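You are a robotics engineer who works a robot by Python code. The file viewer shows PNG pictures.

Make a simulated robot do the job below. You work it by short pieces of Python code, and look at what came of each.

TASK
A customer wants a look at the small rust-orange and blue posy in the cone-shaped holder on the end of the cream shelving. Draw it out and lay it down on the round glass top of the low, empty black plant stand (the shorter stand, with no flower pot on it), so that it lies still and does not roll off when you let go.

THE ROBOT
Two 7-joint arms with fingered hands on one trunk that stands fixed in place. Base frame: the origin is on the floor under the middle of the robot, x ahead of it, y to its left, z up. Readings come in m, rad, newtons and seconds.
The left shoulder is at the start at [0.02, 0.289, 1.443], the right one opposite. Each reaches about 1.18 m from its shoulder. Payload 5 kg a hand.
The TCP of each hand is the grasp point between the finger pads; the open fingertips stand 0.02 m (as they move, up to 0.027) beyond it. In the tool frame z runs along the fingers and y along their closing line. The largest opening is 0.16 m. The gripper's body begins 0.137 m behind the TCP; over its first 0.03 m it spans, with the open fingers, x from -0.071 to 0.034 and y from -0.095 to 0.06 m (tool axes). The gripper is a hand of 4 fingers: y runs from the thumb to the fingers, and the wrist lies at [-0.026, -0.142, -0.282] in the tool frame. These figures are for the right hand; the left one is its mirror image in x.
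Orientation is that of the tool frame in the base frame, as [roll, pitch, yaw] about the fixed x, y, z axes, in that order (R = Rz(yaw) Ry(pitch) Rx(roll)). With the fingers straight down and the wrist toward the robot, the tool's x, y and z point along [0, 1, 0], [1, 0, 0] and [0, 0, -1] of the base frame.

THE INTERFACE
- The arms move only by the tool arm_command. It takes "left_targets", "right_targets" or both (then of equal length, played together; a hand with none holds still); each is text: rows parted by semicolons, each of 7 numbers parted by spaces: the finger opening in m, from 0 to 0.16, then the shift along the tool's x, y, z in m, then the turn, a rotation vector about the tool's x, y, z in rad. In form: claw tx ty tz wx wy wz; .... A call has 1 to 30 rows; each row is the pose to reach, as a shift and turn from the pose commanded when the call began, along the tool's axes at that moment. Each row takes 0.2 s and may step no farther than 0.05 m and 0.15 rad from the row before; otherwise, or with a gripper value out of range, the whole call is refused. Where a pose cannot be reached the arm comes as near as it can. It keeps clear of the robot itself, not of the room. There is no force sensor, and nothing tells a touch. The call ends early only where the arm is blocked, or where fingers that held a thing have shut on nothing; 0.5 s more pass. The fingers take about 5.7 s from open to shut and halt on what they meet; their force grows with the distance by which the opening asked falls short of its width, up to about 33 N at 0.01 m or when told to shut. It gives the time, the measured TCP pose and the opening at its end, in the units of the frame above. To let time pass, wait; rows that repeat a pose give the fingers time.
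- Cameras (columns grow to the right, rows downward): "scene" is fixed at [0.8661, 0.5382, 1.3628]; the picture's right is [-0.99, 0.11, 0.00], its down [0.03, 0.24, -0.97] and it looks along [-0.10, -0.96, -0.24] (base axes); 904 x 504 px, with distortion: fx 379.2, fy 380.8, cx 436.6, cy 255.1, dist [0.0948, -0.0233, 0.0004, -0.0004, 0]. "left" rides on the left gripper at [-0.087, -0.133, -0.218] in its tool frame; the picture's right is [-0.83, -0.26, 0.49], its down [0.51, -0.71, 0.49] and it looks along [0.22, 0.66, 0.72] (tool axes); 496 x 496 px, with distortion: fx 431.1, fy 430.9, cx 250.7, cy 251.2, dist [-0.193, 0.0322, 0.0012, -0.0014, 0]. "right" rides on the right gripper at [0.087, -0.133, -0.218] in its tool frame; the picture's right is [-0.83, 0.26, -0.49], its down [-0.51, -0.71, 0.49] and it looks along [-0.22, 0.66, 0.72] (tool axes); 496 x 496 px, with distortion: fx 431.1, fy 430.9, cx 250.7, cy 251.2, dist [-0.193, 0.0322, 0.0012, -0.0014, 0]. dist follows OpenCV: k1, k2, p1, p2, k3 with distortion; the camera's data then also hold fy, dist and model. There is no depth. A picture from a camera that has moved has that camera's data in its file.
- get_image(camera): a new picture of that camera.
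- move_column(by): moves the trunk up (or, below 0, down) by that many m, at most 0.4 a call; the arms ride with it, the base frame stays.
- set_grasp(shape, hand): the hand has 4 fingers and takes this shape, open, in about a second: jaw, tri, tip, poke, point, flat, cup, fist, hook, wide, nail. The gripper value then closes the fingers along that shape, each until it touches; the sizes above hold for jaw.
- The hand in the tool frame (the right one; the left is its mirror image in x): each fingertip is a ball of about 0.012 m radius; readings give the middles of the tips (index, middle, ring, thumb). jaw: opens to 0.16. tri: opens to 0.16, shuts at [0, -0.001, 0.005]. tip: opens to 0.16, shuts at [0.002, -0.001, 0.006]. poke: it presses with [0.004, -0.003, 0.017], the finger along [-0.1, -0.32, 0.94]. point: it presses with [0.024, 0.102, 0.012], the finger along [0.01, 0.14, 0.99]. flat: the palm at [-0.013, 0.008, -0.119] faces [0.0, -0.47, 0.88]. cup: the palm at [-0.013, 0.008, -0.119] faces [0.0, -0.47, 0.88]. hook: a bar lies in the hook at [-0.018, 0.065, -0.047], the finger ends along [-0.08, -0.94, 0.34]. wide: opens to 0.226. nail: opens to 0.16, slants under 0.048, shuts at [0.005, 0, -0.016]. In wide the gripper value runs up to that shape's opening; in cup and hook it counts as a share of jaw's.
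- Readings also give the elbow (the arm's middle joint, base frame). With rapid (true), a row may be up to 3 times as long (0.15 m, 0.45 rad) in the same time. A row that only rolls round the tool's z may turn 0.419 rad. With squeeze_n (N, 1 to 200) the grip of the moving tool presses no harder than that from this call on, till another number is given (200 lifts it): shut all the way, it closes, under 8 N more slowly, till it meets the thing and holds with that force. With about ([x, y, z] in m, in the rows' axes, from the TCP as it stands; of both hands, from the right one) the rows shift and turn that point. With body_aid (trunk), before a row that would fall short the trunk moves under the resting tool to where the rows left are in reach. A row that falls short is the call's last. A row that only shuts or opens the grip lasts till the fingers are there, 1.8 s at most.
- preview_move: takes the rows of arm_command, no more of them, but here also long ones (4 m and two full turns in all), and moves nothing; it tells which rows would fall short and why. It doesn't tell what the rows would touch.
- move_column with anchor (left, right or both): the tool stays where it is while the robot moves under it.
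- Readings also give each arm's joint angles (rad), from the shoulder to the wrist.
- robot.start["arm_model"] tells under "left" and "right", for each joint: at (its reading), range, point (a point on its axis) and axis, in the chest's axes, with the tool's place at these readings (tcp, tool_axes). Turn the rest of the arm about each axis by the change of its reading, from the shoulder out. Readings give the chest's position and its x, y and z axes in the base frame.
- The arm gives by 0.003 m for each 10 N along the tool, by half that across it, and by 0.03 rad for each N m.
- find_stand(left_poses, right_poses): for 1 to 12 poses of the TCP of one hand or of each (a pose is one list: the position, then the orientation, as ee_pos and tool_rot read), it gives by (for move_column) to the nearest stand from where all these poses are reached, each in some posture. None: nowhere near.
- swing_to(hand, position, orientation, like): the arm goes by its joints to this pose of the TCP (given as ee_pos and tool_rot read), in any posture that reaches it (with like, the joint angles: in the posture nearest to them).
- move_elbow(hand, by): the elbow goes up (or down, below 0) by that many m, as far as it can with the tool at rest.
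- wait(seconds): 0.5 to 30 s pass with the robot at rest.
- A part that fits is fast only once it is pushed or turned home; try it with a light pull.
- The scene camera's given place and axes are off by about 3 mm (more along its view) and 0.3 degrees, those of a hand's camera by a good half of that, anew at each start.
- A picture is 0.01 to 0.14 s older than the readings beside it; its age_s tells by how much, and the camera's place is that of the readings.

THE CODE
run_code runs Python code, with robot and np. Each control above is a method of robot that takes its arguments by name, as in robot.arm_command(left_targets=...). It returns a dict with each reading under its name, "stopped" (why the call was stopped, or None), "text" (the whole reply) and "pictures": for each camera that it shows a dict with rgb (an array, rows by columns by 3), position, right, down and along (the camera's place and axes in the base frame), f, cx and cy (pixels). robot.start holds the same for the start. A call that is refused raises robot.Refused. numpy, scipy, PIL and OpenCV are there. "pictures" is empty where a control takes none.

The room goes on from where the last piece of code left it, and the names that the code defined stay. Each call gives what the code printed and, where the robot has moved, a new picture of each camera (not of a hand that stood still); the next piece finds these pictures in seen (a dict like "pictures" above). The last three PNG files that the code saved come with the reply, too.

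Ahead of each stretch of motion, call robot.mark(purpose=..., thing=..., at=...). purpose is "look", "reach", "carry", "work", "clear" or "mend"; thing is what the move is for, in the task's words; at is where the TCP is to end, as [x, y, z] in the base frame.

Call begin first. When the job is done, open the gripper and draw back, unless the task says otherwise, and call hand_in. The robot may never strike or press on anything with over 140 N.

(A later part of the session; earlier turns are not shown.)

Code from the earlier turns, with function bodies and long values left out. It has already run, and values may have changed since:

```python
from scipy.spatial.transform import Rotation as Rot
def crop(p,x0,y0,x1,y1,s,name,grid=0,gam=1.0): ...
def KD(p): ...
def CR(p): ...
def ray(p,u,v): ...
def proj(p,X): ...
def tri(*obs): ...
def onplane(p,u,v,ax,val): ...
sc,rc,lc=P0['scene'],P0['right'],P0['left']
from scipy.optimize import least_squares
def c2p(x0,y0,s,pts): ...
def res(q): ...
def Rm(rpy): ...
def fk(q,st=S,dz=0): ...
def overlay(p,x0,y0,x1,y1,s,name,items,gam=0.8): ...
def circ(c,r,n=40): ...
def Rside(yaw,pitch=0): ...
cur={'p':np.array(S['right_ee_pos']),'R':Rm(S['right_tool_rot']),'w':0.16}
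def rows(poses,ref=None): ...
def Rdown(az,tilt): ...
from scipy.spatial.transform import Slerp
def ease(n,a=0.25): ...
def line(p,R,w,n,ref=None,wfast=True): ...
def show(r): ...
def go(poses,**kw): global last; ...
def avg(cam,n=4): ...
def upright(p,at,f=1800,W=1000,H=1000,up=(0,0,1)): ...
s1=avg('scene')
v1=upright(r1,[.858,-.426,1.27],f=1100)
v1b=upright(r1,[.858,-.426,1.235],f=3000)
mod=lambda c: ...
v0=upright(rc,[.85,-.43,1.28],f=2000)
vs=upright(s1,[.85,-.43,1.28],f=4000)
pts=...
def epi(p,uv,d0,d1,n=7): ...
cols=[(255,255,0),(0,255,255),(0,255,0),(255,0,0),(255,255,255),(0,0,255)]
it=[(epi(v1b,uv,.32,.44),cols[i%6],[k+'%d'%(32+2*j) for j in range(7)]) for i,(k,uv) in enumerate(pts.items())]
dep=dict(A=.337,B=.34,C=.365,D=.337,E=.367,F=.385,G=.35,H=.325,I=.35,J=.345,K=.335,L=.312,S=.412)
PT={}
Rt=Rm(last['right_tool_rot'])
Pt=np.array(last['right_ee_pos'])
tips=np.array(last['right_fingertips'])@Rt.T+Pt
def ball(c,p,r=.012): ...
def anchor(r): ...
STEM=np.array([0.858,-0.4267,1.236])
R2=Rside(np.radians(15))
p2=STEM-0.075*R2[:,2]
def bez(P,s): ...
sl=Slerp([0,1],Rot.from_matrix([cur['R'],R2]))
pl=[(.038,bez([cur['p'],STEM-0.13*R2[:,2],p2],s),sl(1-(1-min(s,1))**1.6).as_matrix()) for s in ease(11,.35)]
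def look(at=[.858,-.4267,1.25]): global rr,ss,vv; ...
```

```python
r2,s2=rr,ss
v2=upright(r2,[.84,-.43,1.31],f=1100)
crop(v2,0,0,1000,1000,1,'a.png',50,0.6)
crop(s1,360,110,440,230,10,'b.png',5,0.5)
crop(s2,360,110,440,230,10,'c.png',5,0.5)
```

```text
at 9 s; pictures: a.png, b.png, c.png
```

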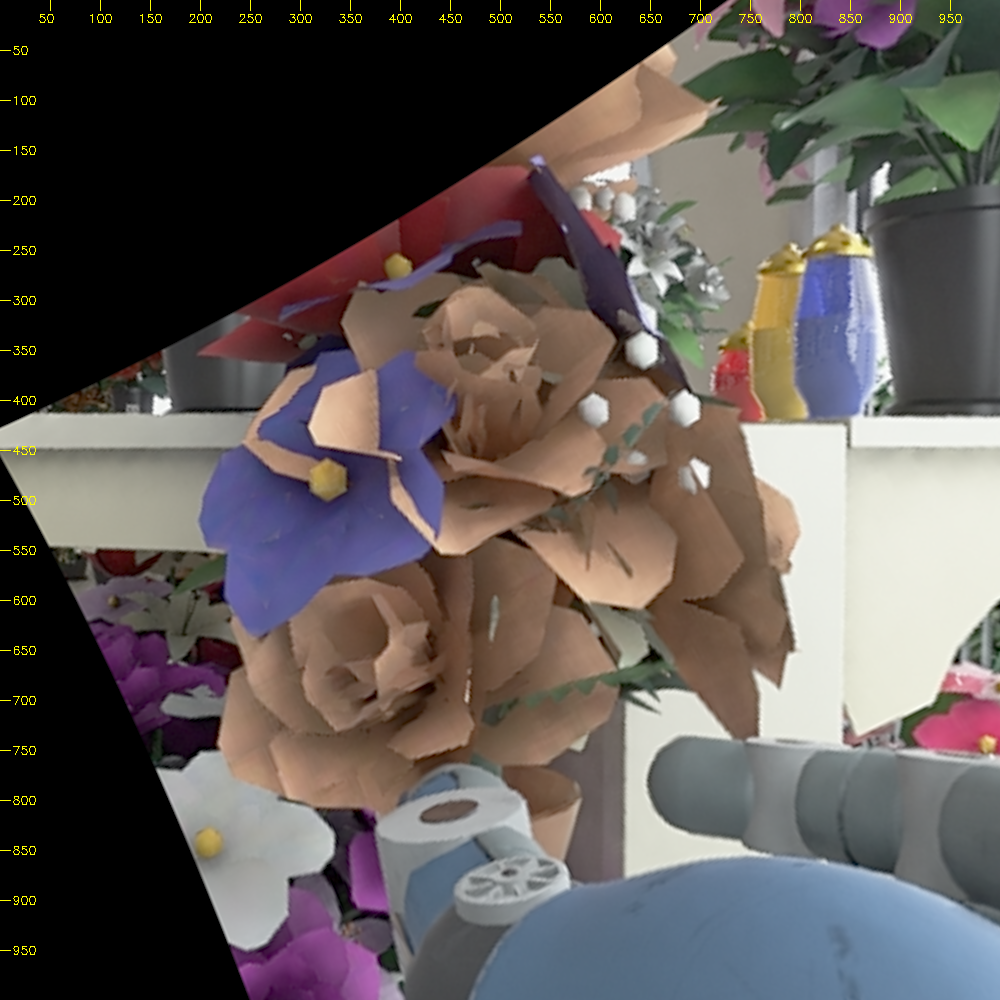

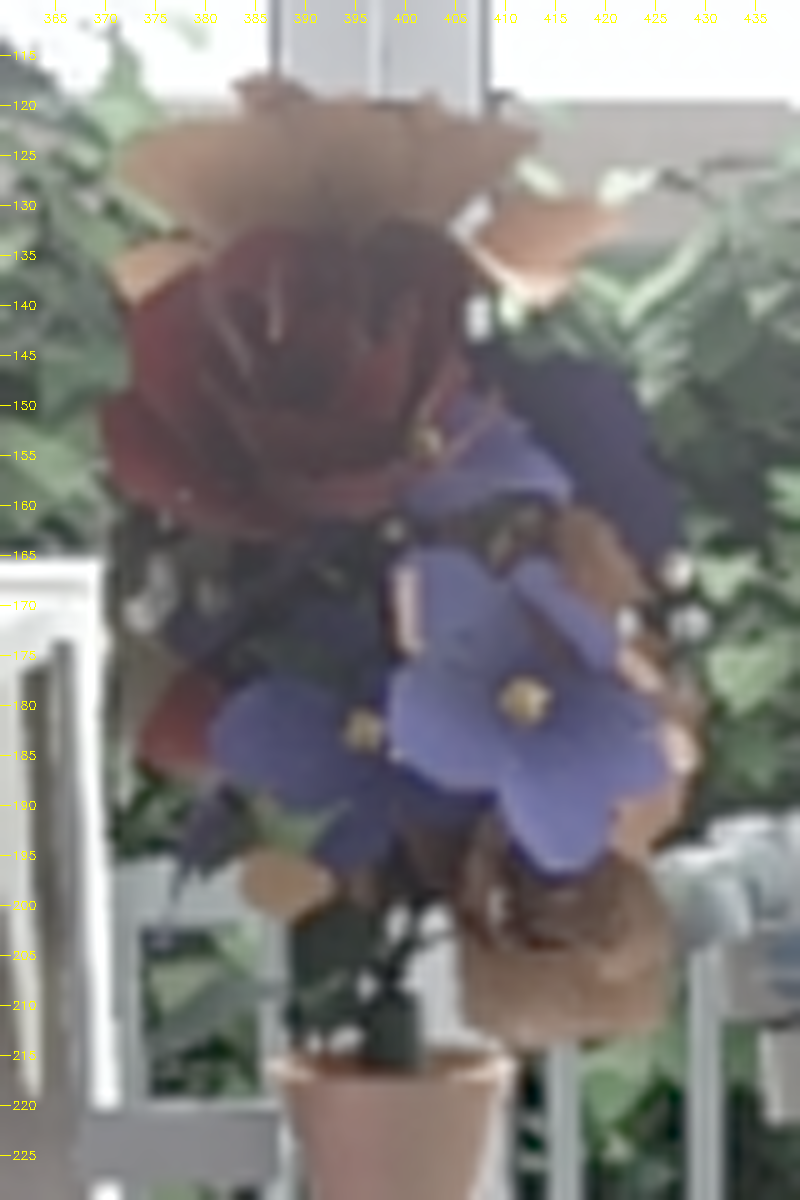

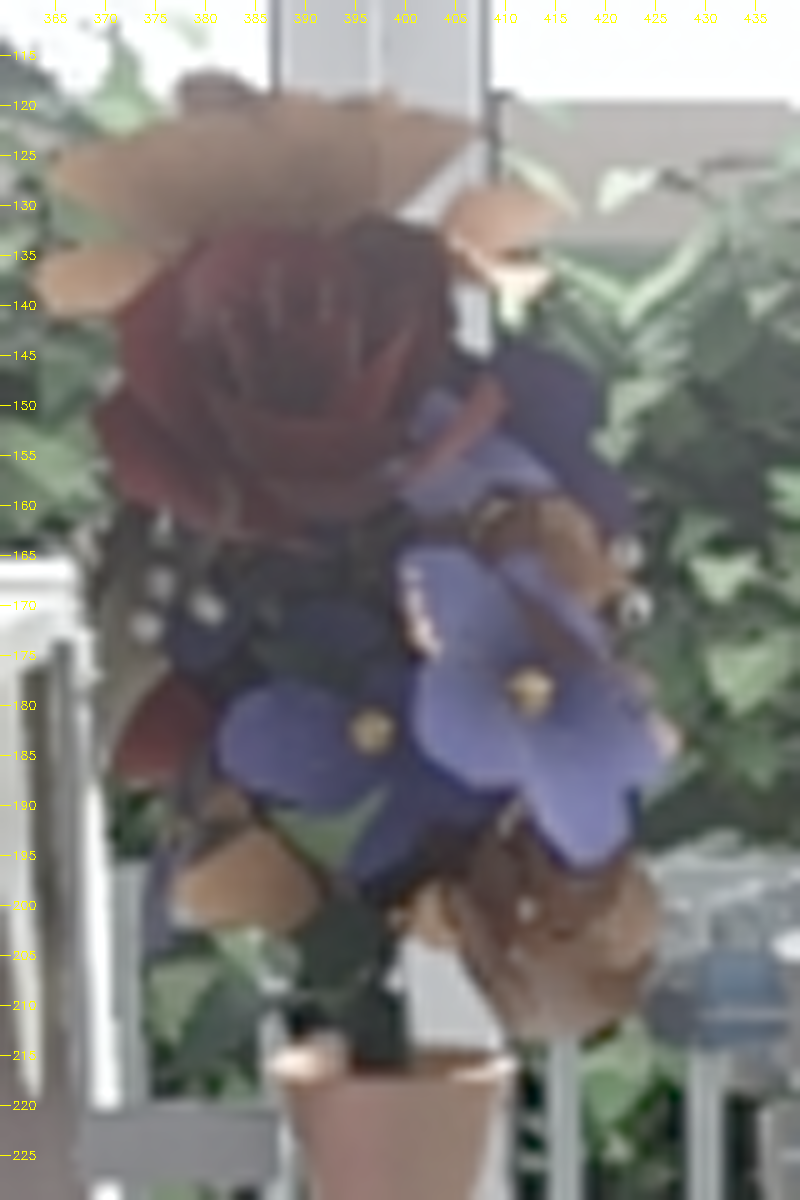

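```python
cs=lambda X,Y:(360+X/10-.5,110+Y/10-.5)
F={ # name: list of (state, picture, u, v)
'h1':[(0,s1,*cs(524,700)),(1,s2,*cs(530,691)),(1,v2,328,479)],
'h2':[(0,s1,*cs(363,730)),(1,s2,*cs(372,731))],
'h3':[(0,s1,*cs(426,441)),(0,v0,395,208),(1,v2,398,267)],
'h4':[(0,v1,531,217),(0,v0,578,320)],
'b1':[(0,v1,492,393),(0,v0,562,597),(1,v2,693,475)],
'b2':[(0,v1,475,337),(0,v0,545,547),(1,v2,683,408),(0,s1,*cs(688,622)),(1,s2,*cs(636,606))],
'b3':[(0,v1,455,286),(0,v0,502,486),(1,v2,640,349),(0,s1,*cs(678,570)),(1,s2,*cs(627,552))],
'K':[(0,v1b,483,243),(1,v2,643,607)],
'tipb':[(0,s1,*cs(565,872)),(1,s2,*cs(587,866)),(1,v2,257,638),(0,v1,281,482)],
'G':[(0,v1b,360,420),(1,v2,611,712)],
'H':[(0,v1b,165,430),(0,v0,457,775),(1,v2,492,724)],
'E':[(0,v1b,55,585),(0,v0,342,755),(1,v2,385,810)],
'S':[(0,v1b,503,465),(0,s1,*cs(392,993)),(1,s2,*cs(380,993))],
'A':[(0,v1b,785,655),(0,v0,675,780),(1,v2,748,742)],
}
names=list(F)
C0=np.array([.858,-.4267,1.241])
def unpack(x): return Rot.from_rotvec(x[:3]).as_matrix(),x[3:6],x[6:].reshape(-1,3)
def res(x):
    R,t,X=unpack(x);r=[]
    for n,P in zip(names,X):
        for st,p,u,v in F[n]:
            Q=P if st==0 else R@(P-C0)+C0+t
            o,d=RY[(n,st,id(p))];r+=list(np.cross(Q-o,d))
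    r.append((X[names.index('h2')][1]+.385)*.02)
    return np.array(r)
RY={(n,st,id(p)):ray(p,u,v) for n in names for st,p,u,v in F[n]}
f=least_squares(res,np.r_[0,0,.2,0,0,0,np.tile([.82,-.42,1.3],len(names))],loss='soft_l1',f_scale=.001)
R1,t1,X=unpack(f.x);print(np.degrees(f.x[:3]),t1)
FX=dict(zip(names,X))
for n,P in FX.items():
    Q=R1@(P-C0)+C0+t1
    print(n,P,Q,[round(1000*np.linalg.norm(np.cross((P if st==0 else Q)-RY[(n,st,id(p))][0],RY[(n,st,id(p))][1])),1) for st,p,u,v in F[n]])
print('stem foot',R1@np.array([0,0,-.134])+C0+t1)
Rt=Rm(last['right_tool_rot']);Pt=np.array(last['right_ee_pos']);print(np.array(last['right_fingertips'])@Rt.T+Pt)
```

```text
[0.1039 2.2707 9.6524] [0.0041 0.0054 0.0008]
h1 [ 0.8242 -0.3818  1.3156] [ 0.8243 -0.3826  1.3179] [np.float64(1.0), np.float64(0.8), np.float64(1.4)]
h2 [ 0.8631 -0.3744  1.3095] [ 0.8611 -0.3688  1.3103] [np.float64(0.4), np.float64(0.4)]
h3 [ 0.8452 -0.4057  1.3735] [ 0.8513 -0.4025  1.3748] [np.float64(1.7), np.float64(1.6), np.float64(0.7)]
h4 [ 0.8152 -0.4563  1.3662] [ 0.8298 -0.4575  1.3684] [np.float64(0.4), np.float64(0.4)]
b1 [ 0.778  -0.4606  1.3139] [ 0.7919 -0.468   1.3176] [np.float64(0.5), np.float64(0.4), np.float64(0.3)]
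b2 [ 0.7778 -0.4566  1.3304] [ 0.7917 -0.4641  1.3342] [np.float64(1.0), np.float64(1.7), np.float64(1.0), np.float64(2.0), np.float64(1.4)]
b3 [ 0.7819 -0.4472  1.3444] [ 0.7946 -0.4541  1.348 ] [np.float64(0.3), np.float64(3.0), np.float64(1.2), np.float64(0.9), np.float64(1.0)]
K [ 0.7929 -0.4545  1.2813] [ 0.8042 -0.4596  1.2845] [np.float64(0.2), np.float64(0.2)]
tipb [ 0.8164 -0.3615  1.2771] [ 0.8116 -0.3639  1.2799] [np.float64(1.0), np.float64(0.9), np.float64(1.7), np.float64(2.5)]
G [ 0.7864 -0.4421  1.2595] [ 0.795  -0.4485  1.2631] [np.float64(1.6), np.float64(2.2)]
H [ 0.7684 -0.428   1.2604] [ 0.7748 -0.4375  1.2647] [np.float64(1.8), np.float64(9.0), np.float64(21.3)]
E [ 0.7933 -0.3963  1.2352] [ 0.793  -0.4022  1.2387] [np.float64(0.1), np.float64(4.0), np.float64(8.2)]
S [ 0.8568 -0.4272  1.2414] [ 0.8611 -0.422   1.2423] [np.float64(1.1), np.float64(0.9), np.float64(0.5)]
A [ 0.7975 -0.4887  1.238 ] [ 0.8128 -0.4925  1.2409] [np.float64(1.4), np.float64(0.8), np.float64(5.5)]
stem foot [ 0.8568 -0.4215  1.1079]
[[ 0.8013 -0.4757  1.237 ]
 [ 0.7143 -0.4597  1.221 ]
 [ 0.7009 -0.4576  1.1908]
 [ 0.7836 -0.4134  1.2364]]
at 9 s; pictures: none, as the robot has not moved
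```

```python
crop(s2,415,185,495,240,14,'a.png',5,0.7)
crop(s1,415,180,495,235,14,'b.png',5,0.7)
# overlay a tool-frame grid on the plane y_tool=0.01
def T2(P,Pt=Pt,Rt=Rt): return np.array(P)@Rt.T+Pt
it=[]
for z in (-0.05,-0.04,-0.03,-0.02): it.append((T2([[-.07,.008,z],[0.03,.008,z]]),(255,255,0),['%.2f'%z,'']))
for x in (-0.06,-0.03,0): it.append((T2([[x,.008,0.0],[x,.008,-.1]]),(0,255,255),['','x%.2f'%x]))
for x in (0,.01,0.02,0.03): it.append((T2([[x,.055,-0.02],[x,.058,-.058],[x,.045,-.13]]),(255,0,0),['','','x%.2f'%x]))
overlay(s2,415,185,495,240,14,'c.png',it,0.7)
```

```text
at 9 s; pictures: a.png, b.png, c.png
```

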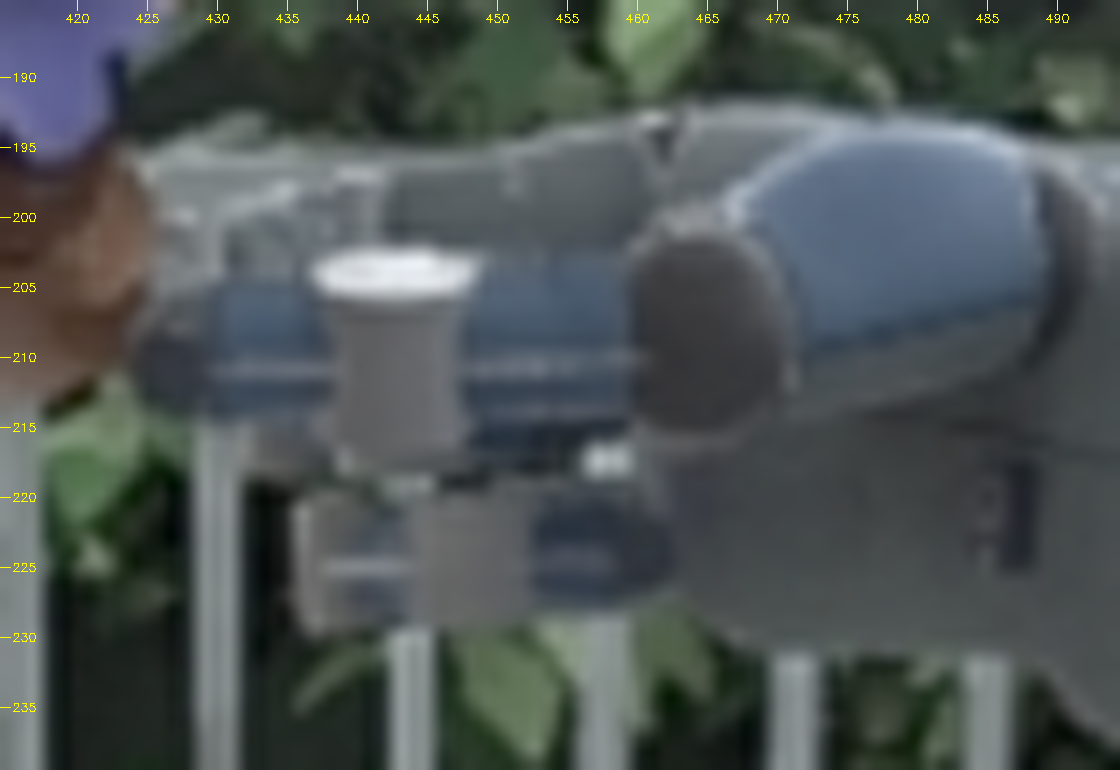

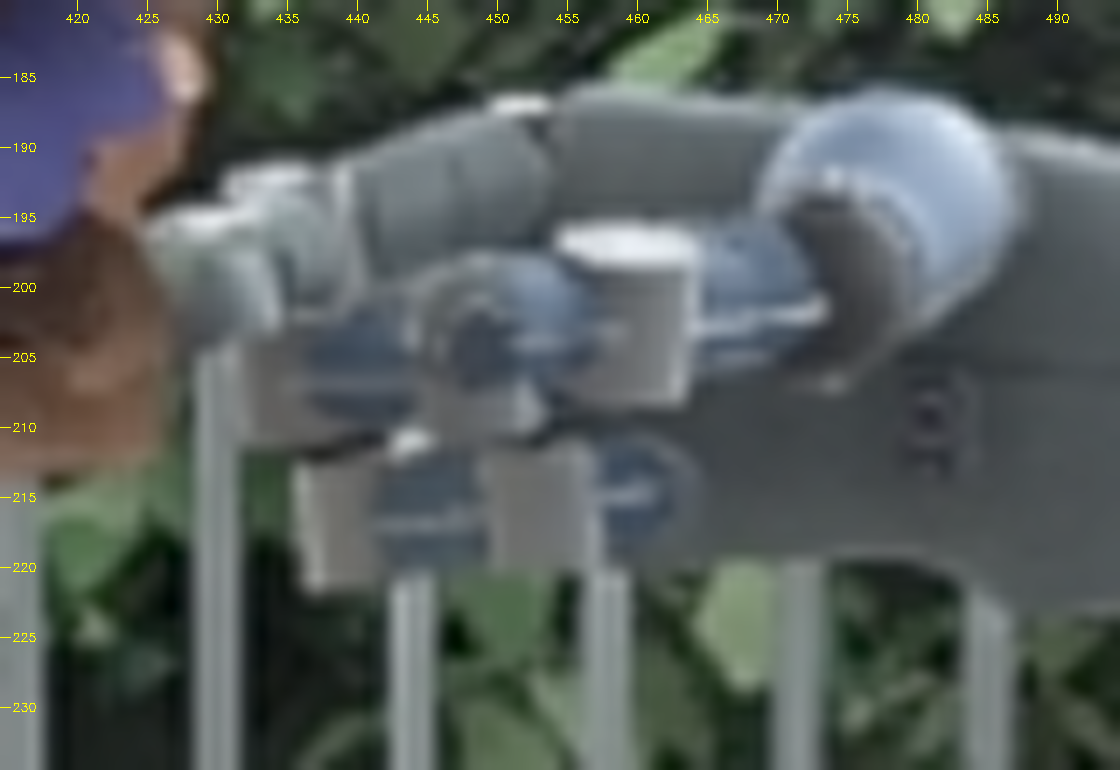

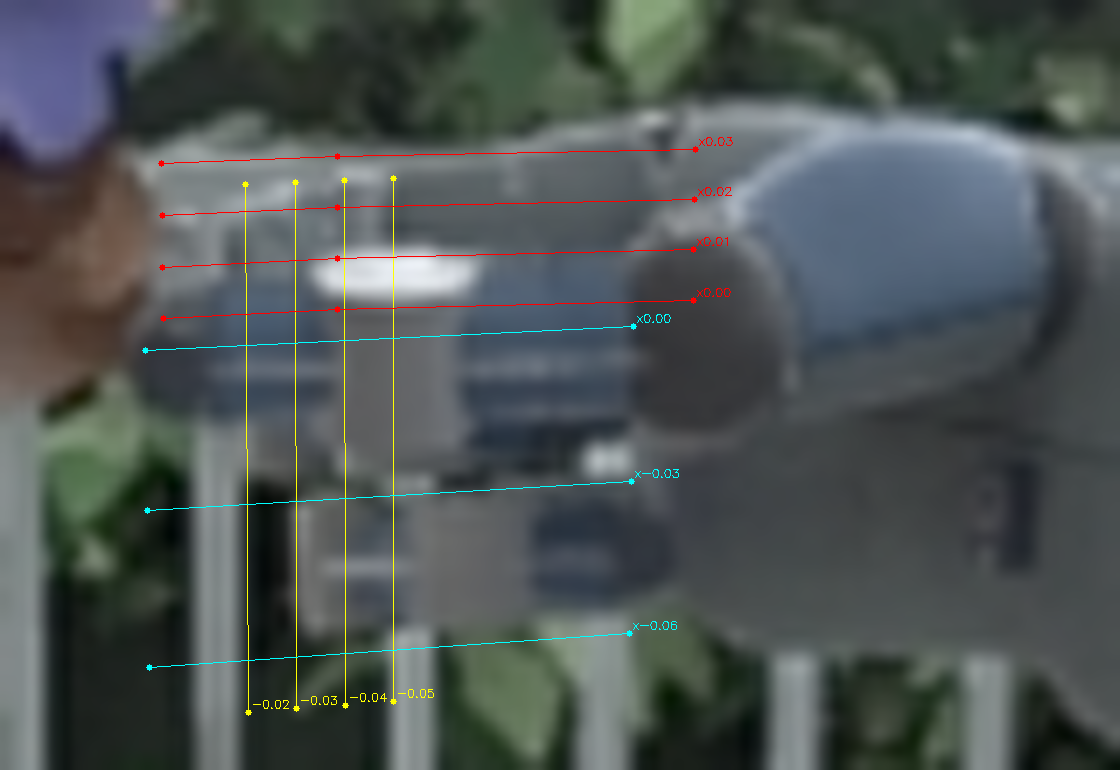

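```python
anchor(last)
CONE=np.array([.858,-.4267]);DZ=0.0035  # fingers show this much higher than they read
YAW=np.radians(15);hd=np.array([np.cos(YAW),np.sin(YAW),0]);lf=np.array([-np.sin(YAW),np.cos(YAW),0])
def scoop(d,h,th,lat=0):
    R=Rside(YAW,-np.radians(th))
    tipc=np.array([*CONE,h-DZ])-d*hd+lat*lf
    return tipc-R@np.array([0.0007,-0.0007,0.0055]),R
print(scoop(0,1.24,15)[1])
key=[(.046,.070,1.236,3),(.052,.070,1.230,7),(.056,.068,1.225,11),(.056,.062,1.222,14),(.056,.052,1.221,15),(.056,.041,1.221,15),(.056,.031,1.221,15),(.056,.024,1.222,15),(.056,.020,1.225,15),(.056,.018,1.228,15),(.056,.016,1.231,15),(.056,.014,1.234,15),(.056,.013,1.2365,15),(.056,.012,1.238,15)]
pl=[(w,*scoop(d,h,th)) for w,d,h,th in key]
assert pl[-1][2][2,2]>0.2
print(robot.preview_move(right_targets=rows(pl))['text'])
robot.mark(purpose='reach',thing='rust-orange and blue posy',at=pl[-1][1].tolist())
r=go(pl);look()
```

```text
[[-0.25    0.2588  0.933 ]
 [-0.067  -0.9659  0.25  ]
 [ 0.9659  0.      0.2588]]
every row is in reach
right fingertips at the last pose, as now bent (base frame): [[0.855, -0.46, 1.236], [0.776, -0.445, 1.199], [0.771, -0.44, 1.167], [0.838, -0.399, 1.234]]
stopped None
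time_s 12.4
right_ee_pos [0.8408, -0.4328, 1.2329]
right_tool_rot [0.0, -1.304, -2.88]
right_width 0.0555
right_fingertips [[0.0006, 0.0396, 0.0058], [-0.015, -0.0058, -0.0737], [-0.0452, -0.011, -0.0861], [0.0002, -0.0423, 0.0051]]
right_joint angles [1.836, 0.464, 0.283, 1.747, -0.061, 1.703, 1.339]
right_elbow [0.4181, -0.4806, 1.5192]
left_ee_pos [0.7099, -0.0881, 1.4722]
chest position [0.0115, -0.0046, 1.4418]
trunk travel left (down, up) [-0.444, 0.246]
err [-0.0008 -0.001   0.0005] [-0.0002  0.005  -0.0001]
at 12 s; pictures: scene, right, a.png, b.png
```

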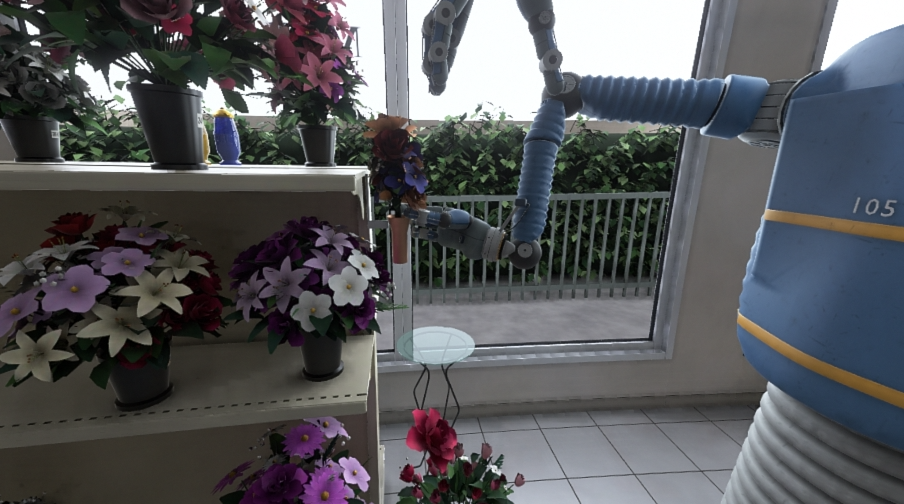

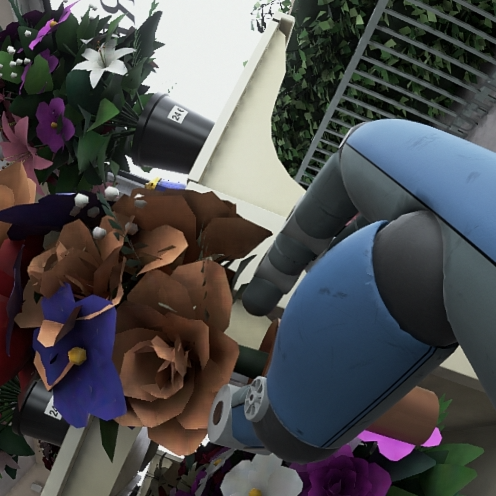

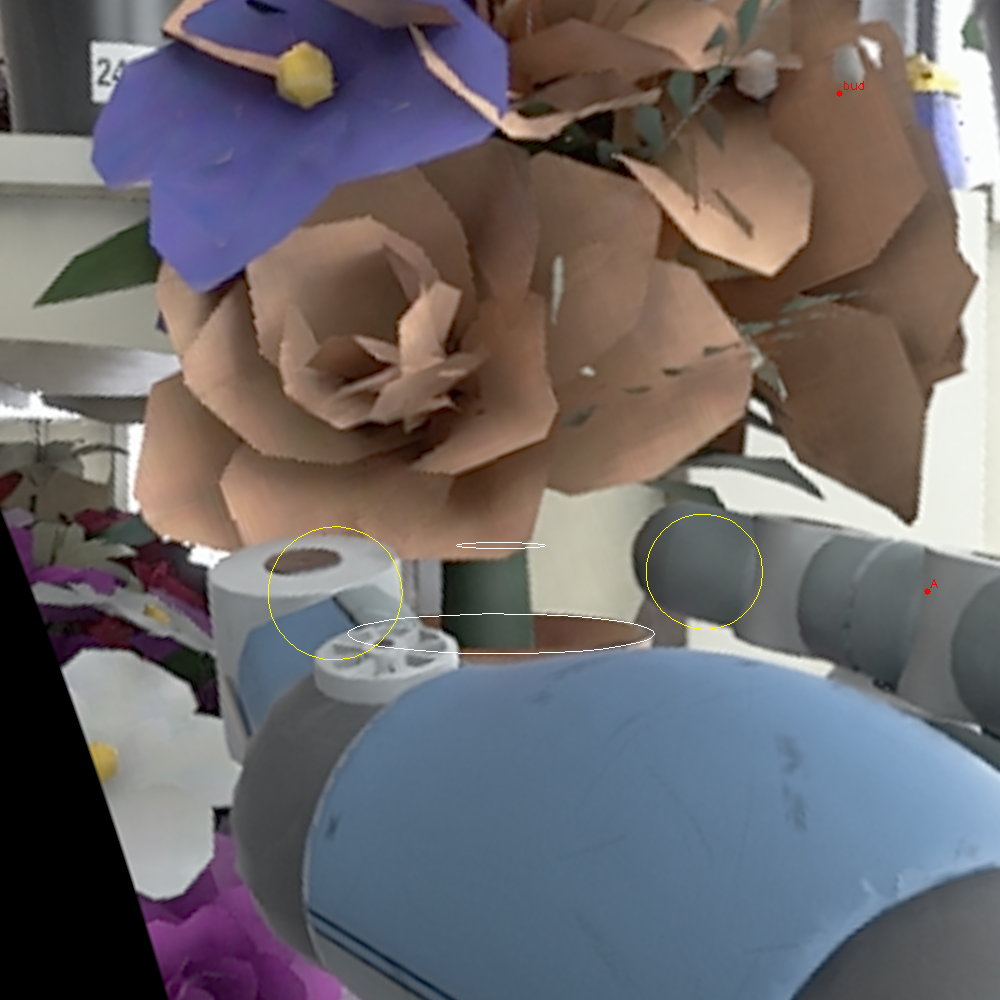

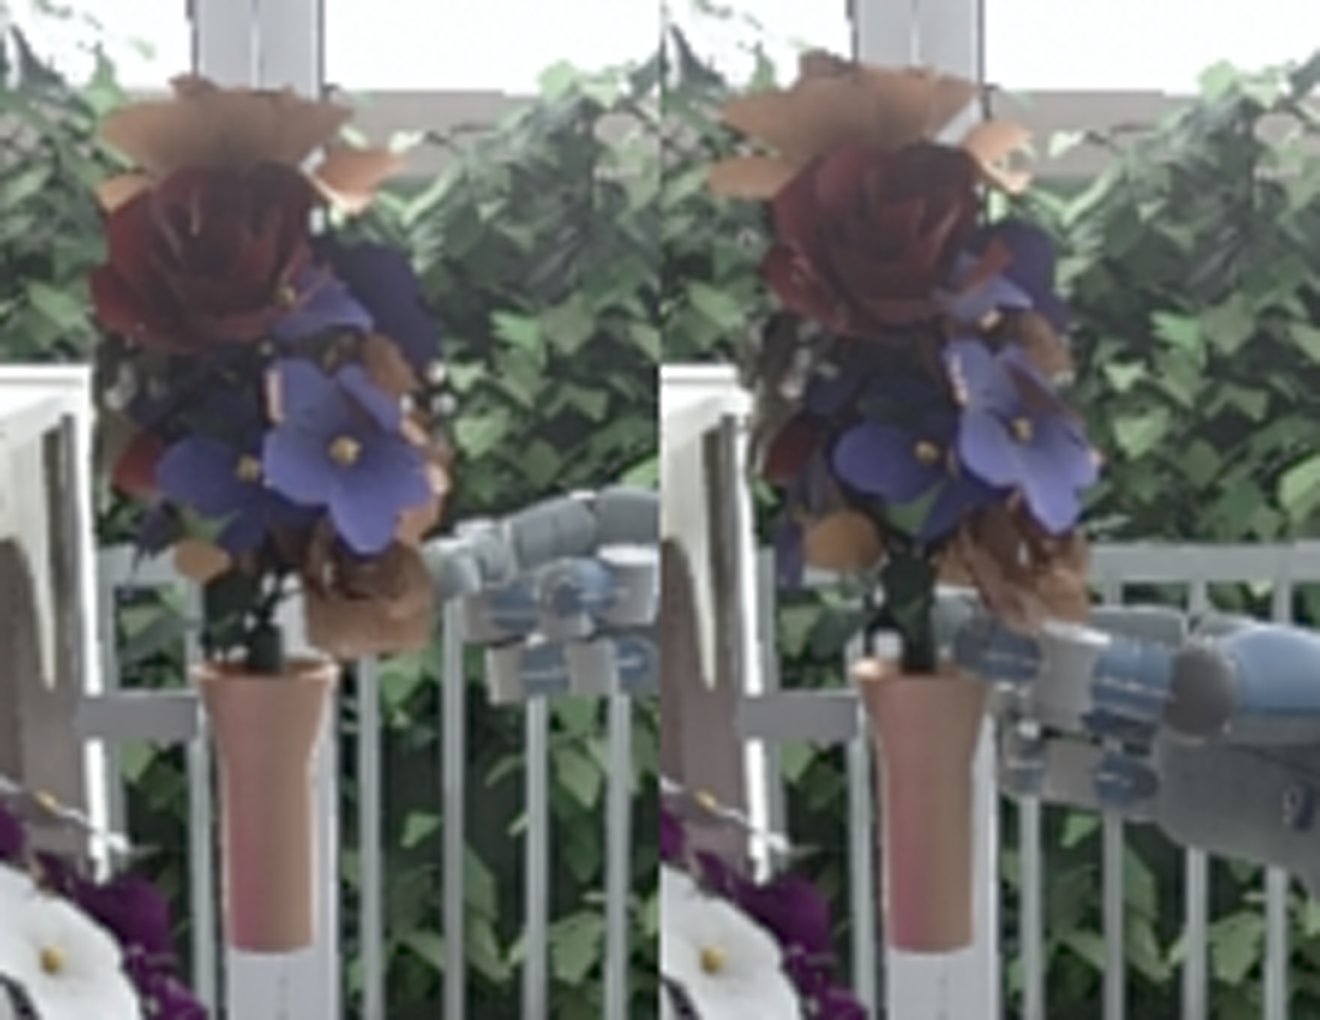

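```python
r3,s3,v3=rr,ss,vv
st,e=tri((vv,488,600),(ss,397.7,211));print(st,e)
rel=st-[*CONE,0];print('ahead',rel@hd,'left',rel@lf)
anchor(last)
dE=-(rel@hd)-0.0005;lE=float(np.clip(rel@lf,-.003,.003))-0.001
dE=max(dE,-0.0035)
key=[(.034,.0115,1.2405,15,0),(.034,.0105,1.2435,15,.2),(.034,.008,1.2465,14.5,.4),(.034,.005,1.249,14,.6),(.034,.002,1.251,13,.8),(.034,dE+.002,1.2525,12.3,.9),(.034,dE,1.253,12,1)]
pl=[(w,*scoop(d,h,th,lE*l)) for w,d,h,th,l in key]
robot.mark(purpose='reach',thing='rust-orange and blue posy',at=pl[-1][1].tolist())
r=go(pl);look();crop(ss,375,180,455,240,14,'c.png',5,0.55)
```

```text
[ 0.86   -0.425   1.2331] [np.float64(0.0035617200405077933), np.float64(0.003561720040507357)]
ahead 0.002344415292504775 left 0.0010820465261293668
stopped None
time_s 14.4
right_ee_pos [0.857, -0.4272, 1.2464]
right_tool_rot [0.024, -1.36, -2.907]
right_width 0.0228
right_fingertips [[0.0022, 0.0214, 0.0062], [-0.0154, -0.0049, -0.0868], [-0.0449, -0.0097, -0.0987], [0.0002, -0.0217, 0.0042]]
right_joint angles [1.897, 0.449, 0.271, 1.765, -0.021, 1.634, 1.295]
right_elbow [0.4175, -0.4744, 1.542]
left_ee_pos [0.7095, -0.087, 1.4704]
chest position [0.0135, -0.0037, 1.4415]
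trunk travel left (down, up) [-0.444, 0.246]
err [ 0.0011  0.0007 -0.0013] [-0.0026  0.0013 -0.0057]
at 15 s; pictures: scene, right, a.png, b.png, c.png
```

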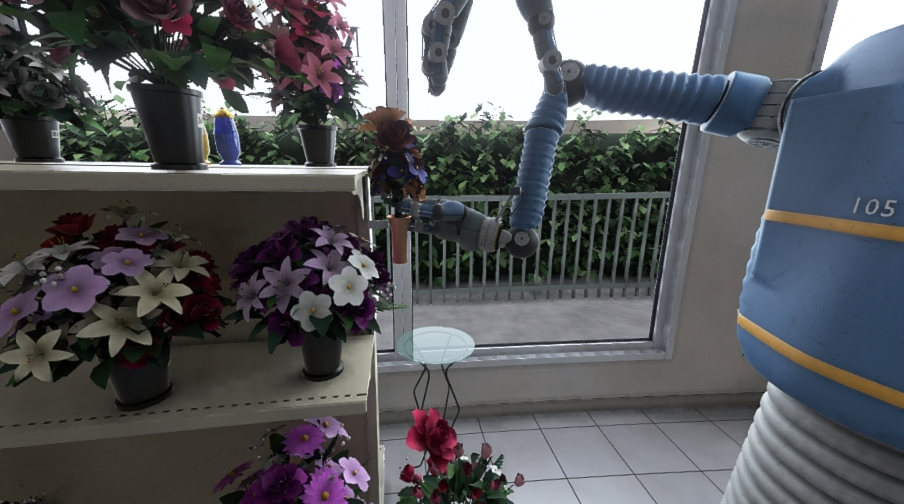

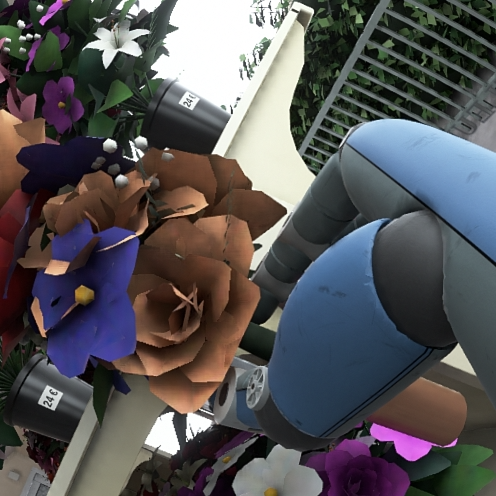

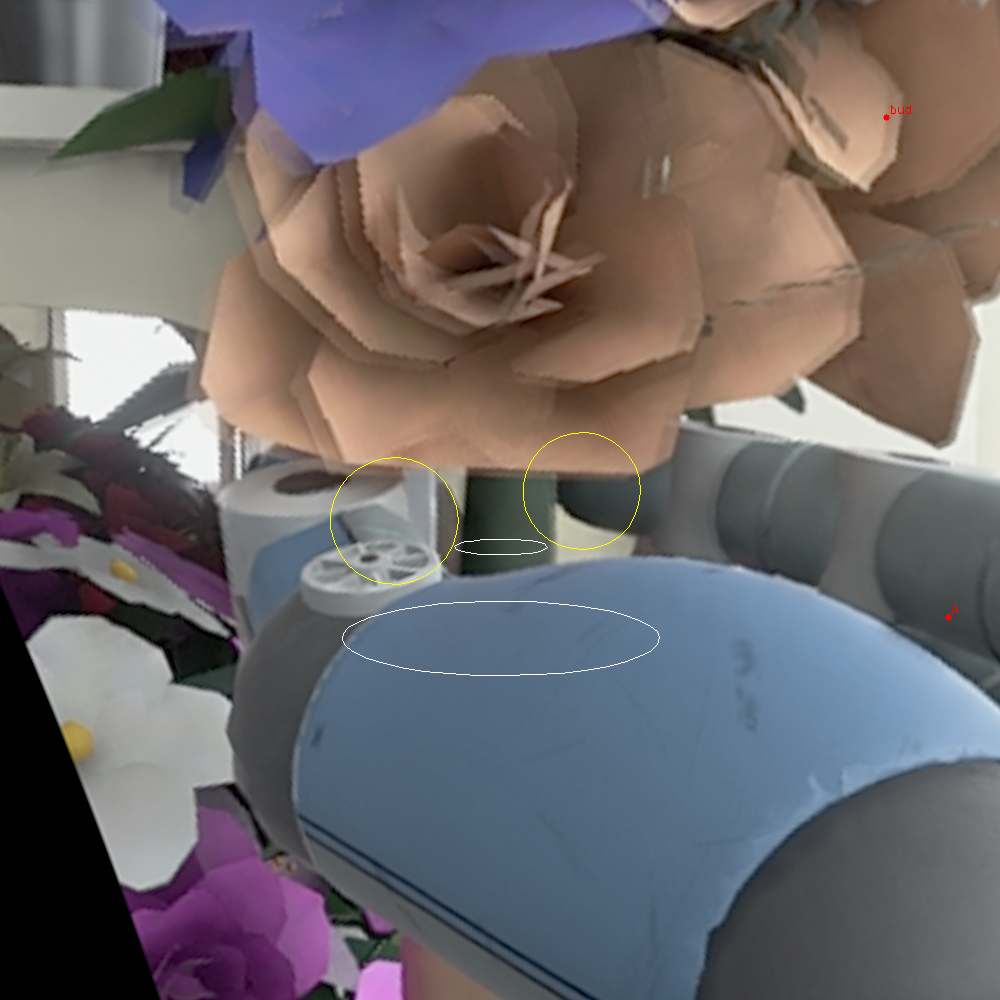

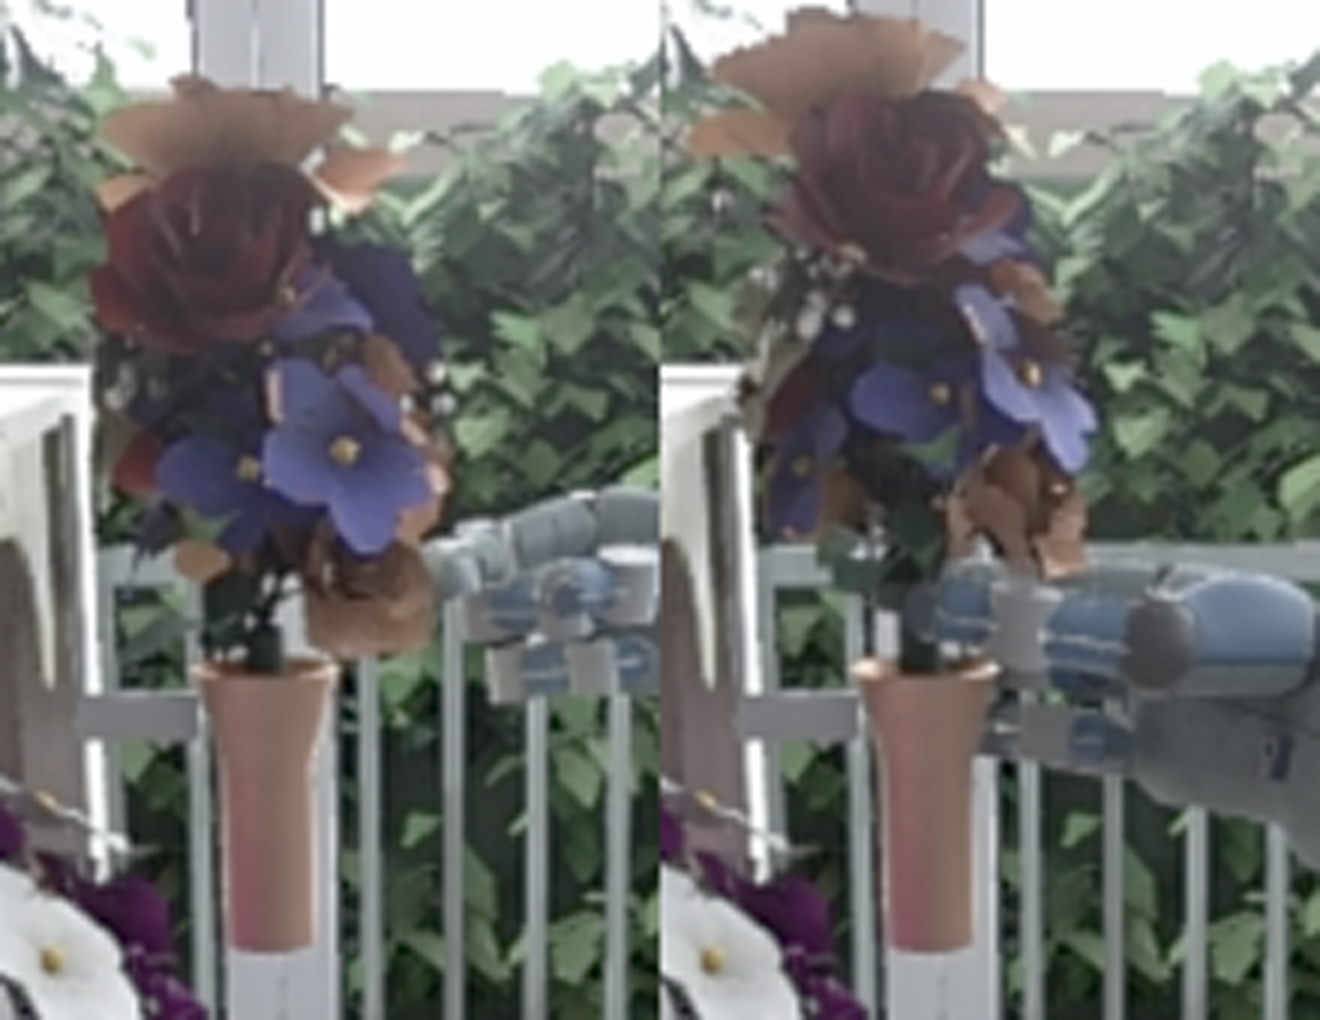

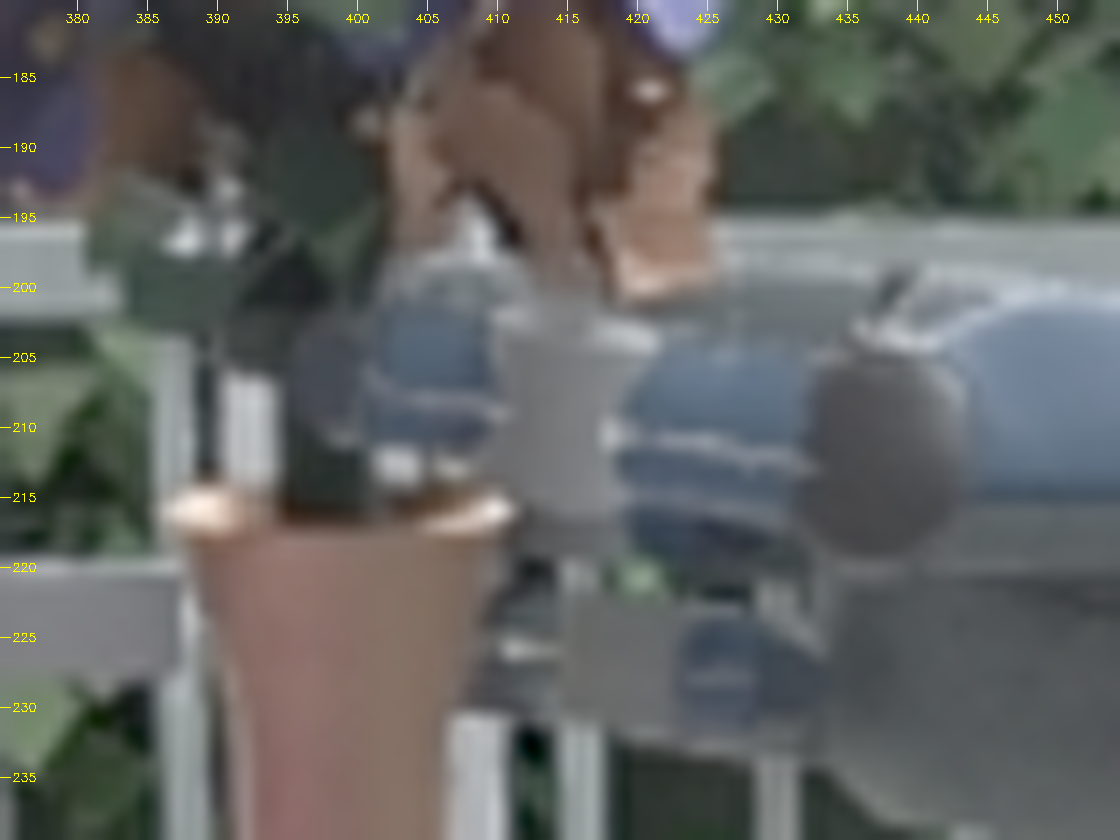

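```python
print(last['text'])
g=robot.get_image(camera='right');print(g.keys());print(g['text'])
look();crop(ss,375,180,455,240,14,'c.png',5,0.55)
```

```text
time_s: 14.4
left_ee_pos: [0.7095, -0.087, 1.4704]
left_tool_rot: [-3.138, -0.001, 1.573]
left_width: 0.1595
left_shape: jaw
left_fingertips: [[-0.0107, 0.0912, 0.005], [0.0194, 0.092, 0.0058], [0.0482, 0.0928, -0.0002], [0.0, -0.0928, 0.0028]]
left_joint angles: [2.379, 0.093, 1.175, 1.372, 1.812, 1.234, -1.932]
left_elbow: [0.3389, 0.2971, 1.7595]
right_ee_pos: [0.857, -0.4272, 1.2464]
right_tool_rot: [0.024, -1.36, -2.907]
right_width: 0.0228
right_shape: tip
right_fingertips: [[0.0022, 0.0214, 0.0062], [-0.0154, -0.0049, -0.0868], [-0.0449, -0.0097, -0.0987], [0.0002, -0.0217, 0.0042]]
right_joint angles: [1.897, 0.449, 0.271, 1.765, -0.021, 1.634, 1.295]
right_elbow: [0.4175, -0.4744, 1.542]
right joints allow a turn about the tool's z of: [4.538, -1.047]
trunk travel left (down, up): [-0.444, 0.246]
chest position: [0.0135, -0.0037, 1.4415]
chest axes: [[1.0, 0.0003, -0.0088], [-0.0003, 1.0, 0.0028], [0.0088, -0.0028, 1.0]]
dict_keys(['stopped', 'text', 'taken', 'pictures'])
taken
at 15 s; pictures: a.png, b.png, c.png
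```

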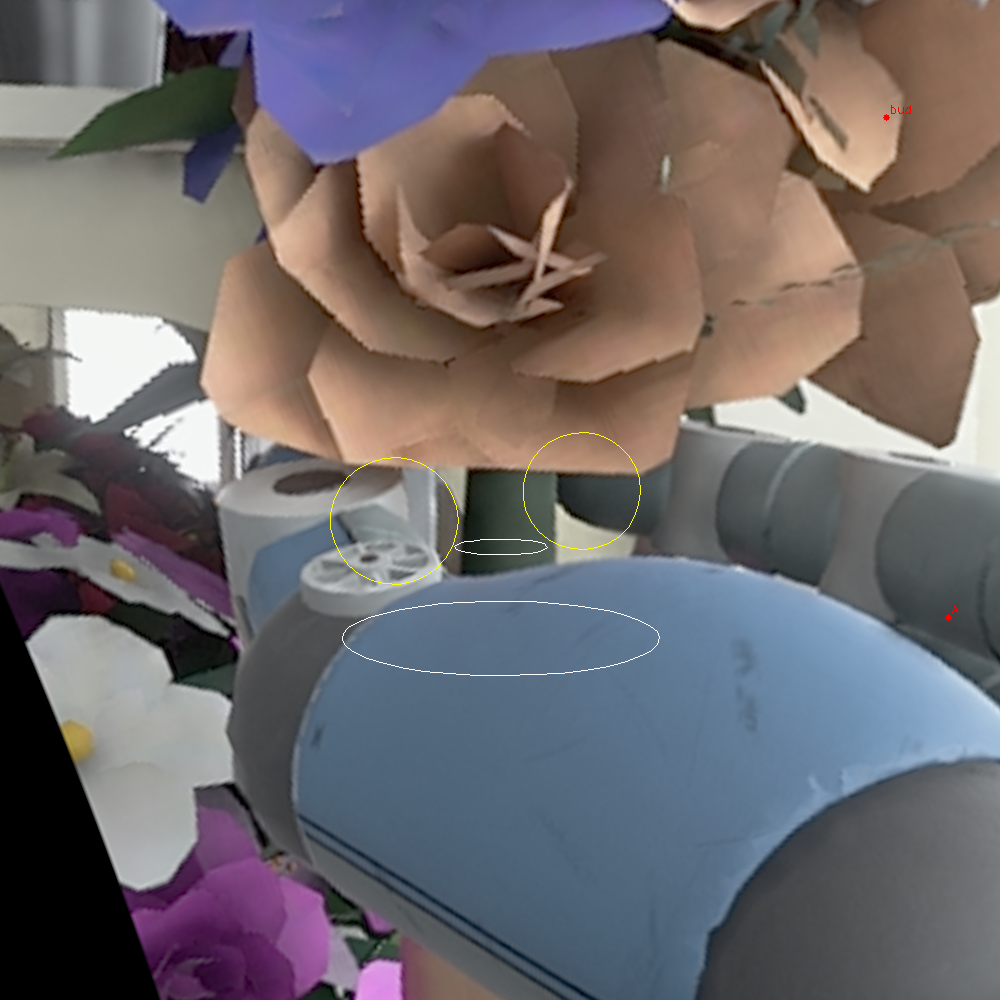

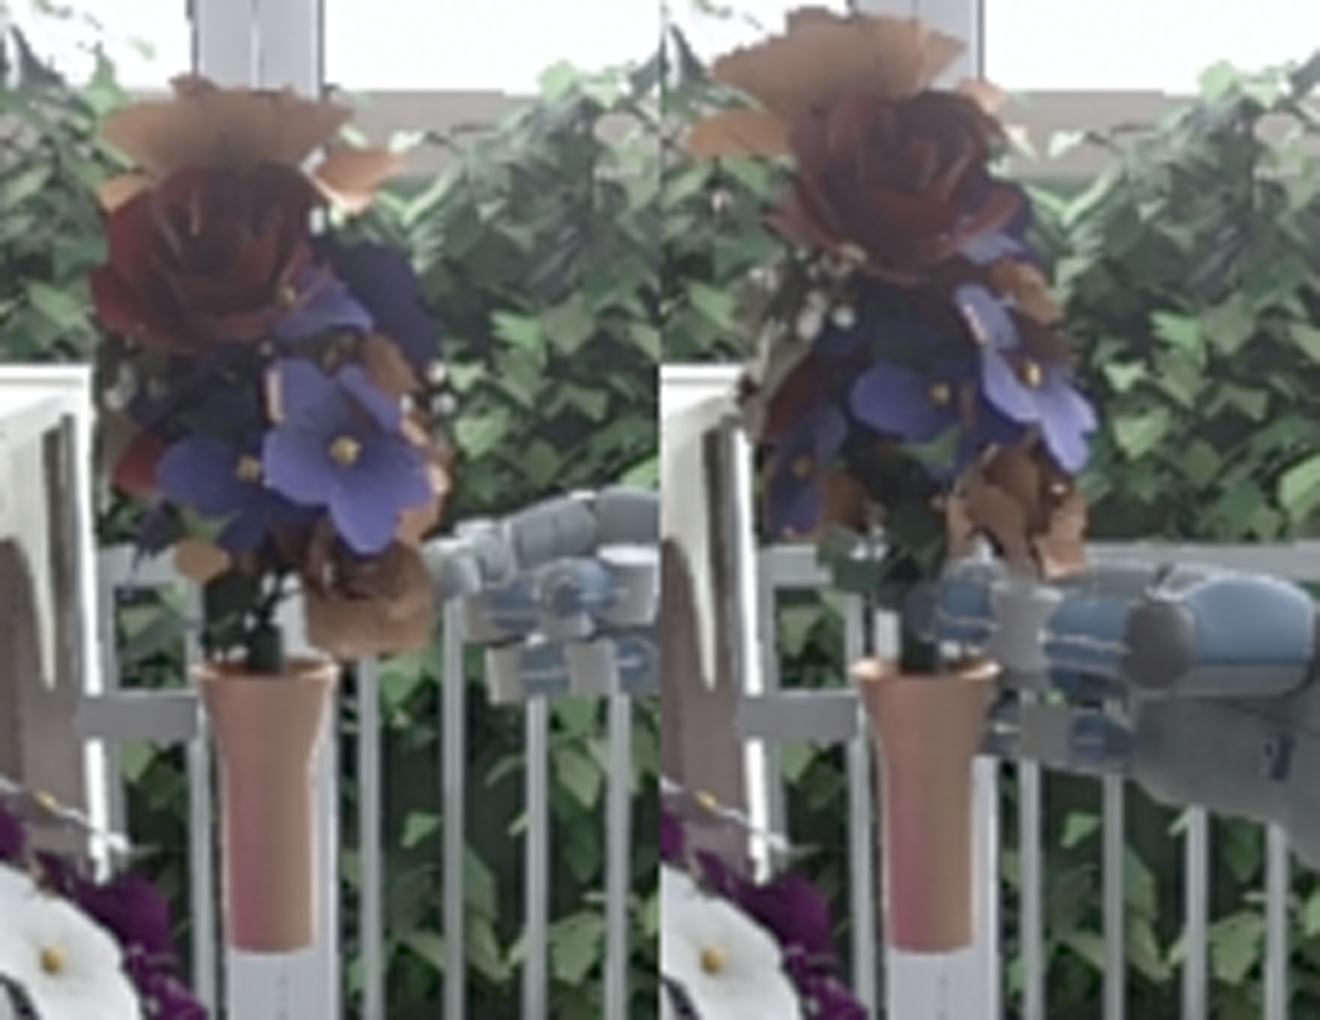

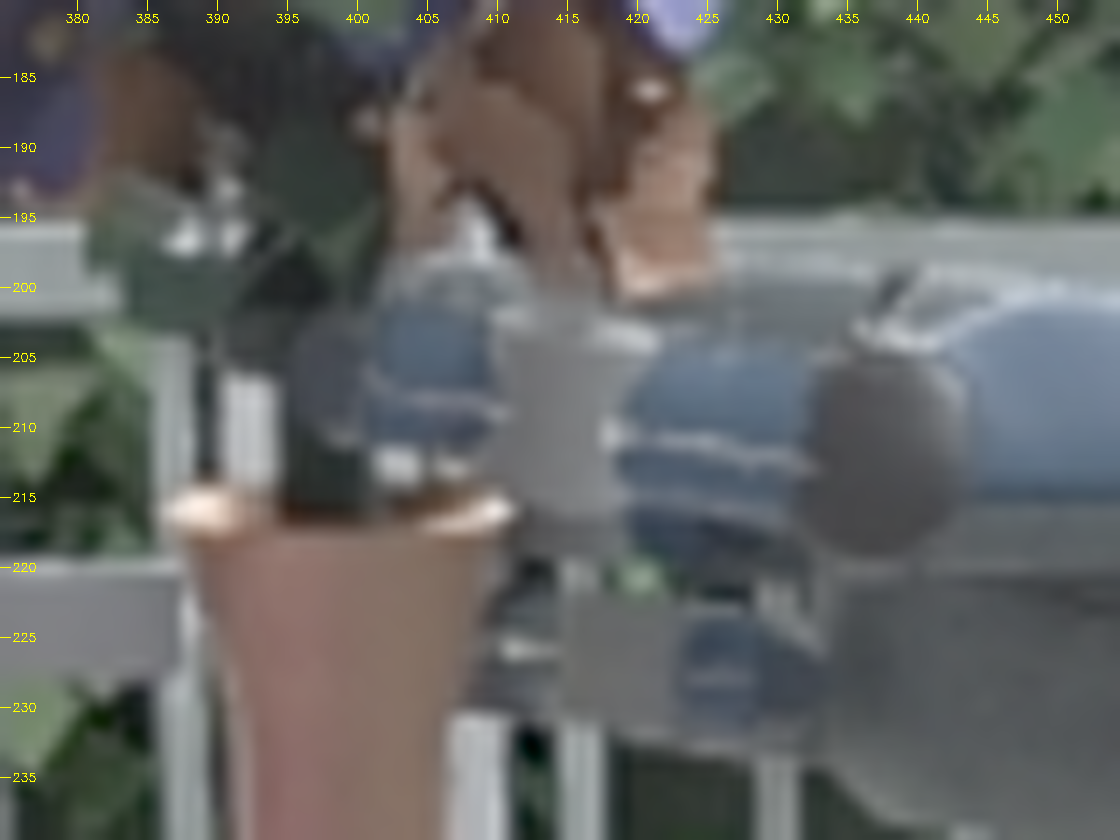

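```python
r4,s4,v4=rr,ss,vv
st,e=tri((vv,510,520),(ss,397.8,207));Rt=Rm(last['right_tool_rot']);Pt=np.array(last['right_ee_pos']);print(st,e,'stem in tool',Rt.T@(st-Pt))
print('pink pot',tri((rc,403,100),(sc,317,147)))
robot.mark(purpose='reach',thing='rust-orange and blue posy',at=cur['p'].tolist())
r=go([(0,cur['p'],cur['R'])])
if 0.013<r['right_width']<0.024:
    p=cur['p']+[-.002,0,.06]
    robot.mark(purpose='carry',thing='rust-orange and blue posy',at=p.tolist())
    r=go(line(p,cur['R'],0,8,wfast=True))
look([.858,-.4267,cur['p'][2]+.02]);crop(ss,340,70,480,275,6,'c.png',10,0.6)
```

```text
[ 0.8597 -0.4292  1.246 ] [np.float64(0.0002536531502131324), np.float64(0.000253653150213376)] stem in tool [-0.0009  0.0026  0.0019]
pink pot (array([ 1.1009, -0.7427,  1.3927]), [np.float64(0.003684109674885752), np.float64(0.0036841096748854735)])
stopped None
time_s 17.0
right_ee_pos [0.8569, -0.4264, 1.2482]
right_tool_rot [0.013, -1.36, -2.893]
right_width 0.0114
right_fingertips [[0.003, 0.0171, 0.0071], [-0.0147, -0.0062, -0.086], [-0.0447, -0.0101, -0.099], [-0.0004, -0.0201, 0.0038]]
right_joint angles [1.901, 0.45, 0.271, 1.766, -0.021, 1.632, 1.293]
right_elbow [0.4152, -0.4779, 1.5434]
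left_ee_pos [0.7086, -0.0875, 1.4706]
chest position [0.0129, -0.0034, 1.4426]
trunk travel left (down, up) [-0.444, 0.246]
err [0.001  0.0015 0.0005] [ 0.0001  0.0013 -0.0028]
at 17 s; pictures: scene, right, a.png, b.png, c.png
```

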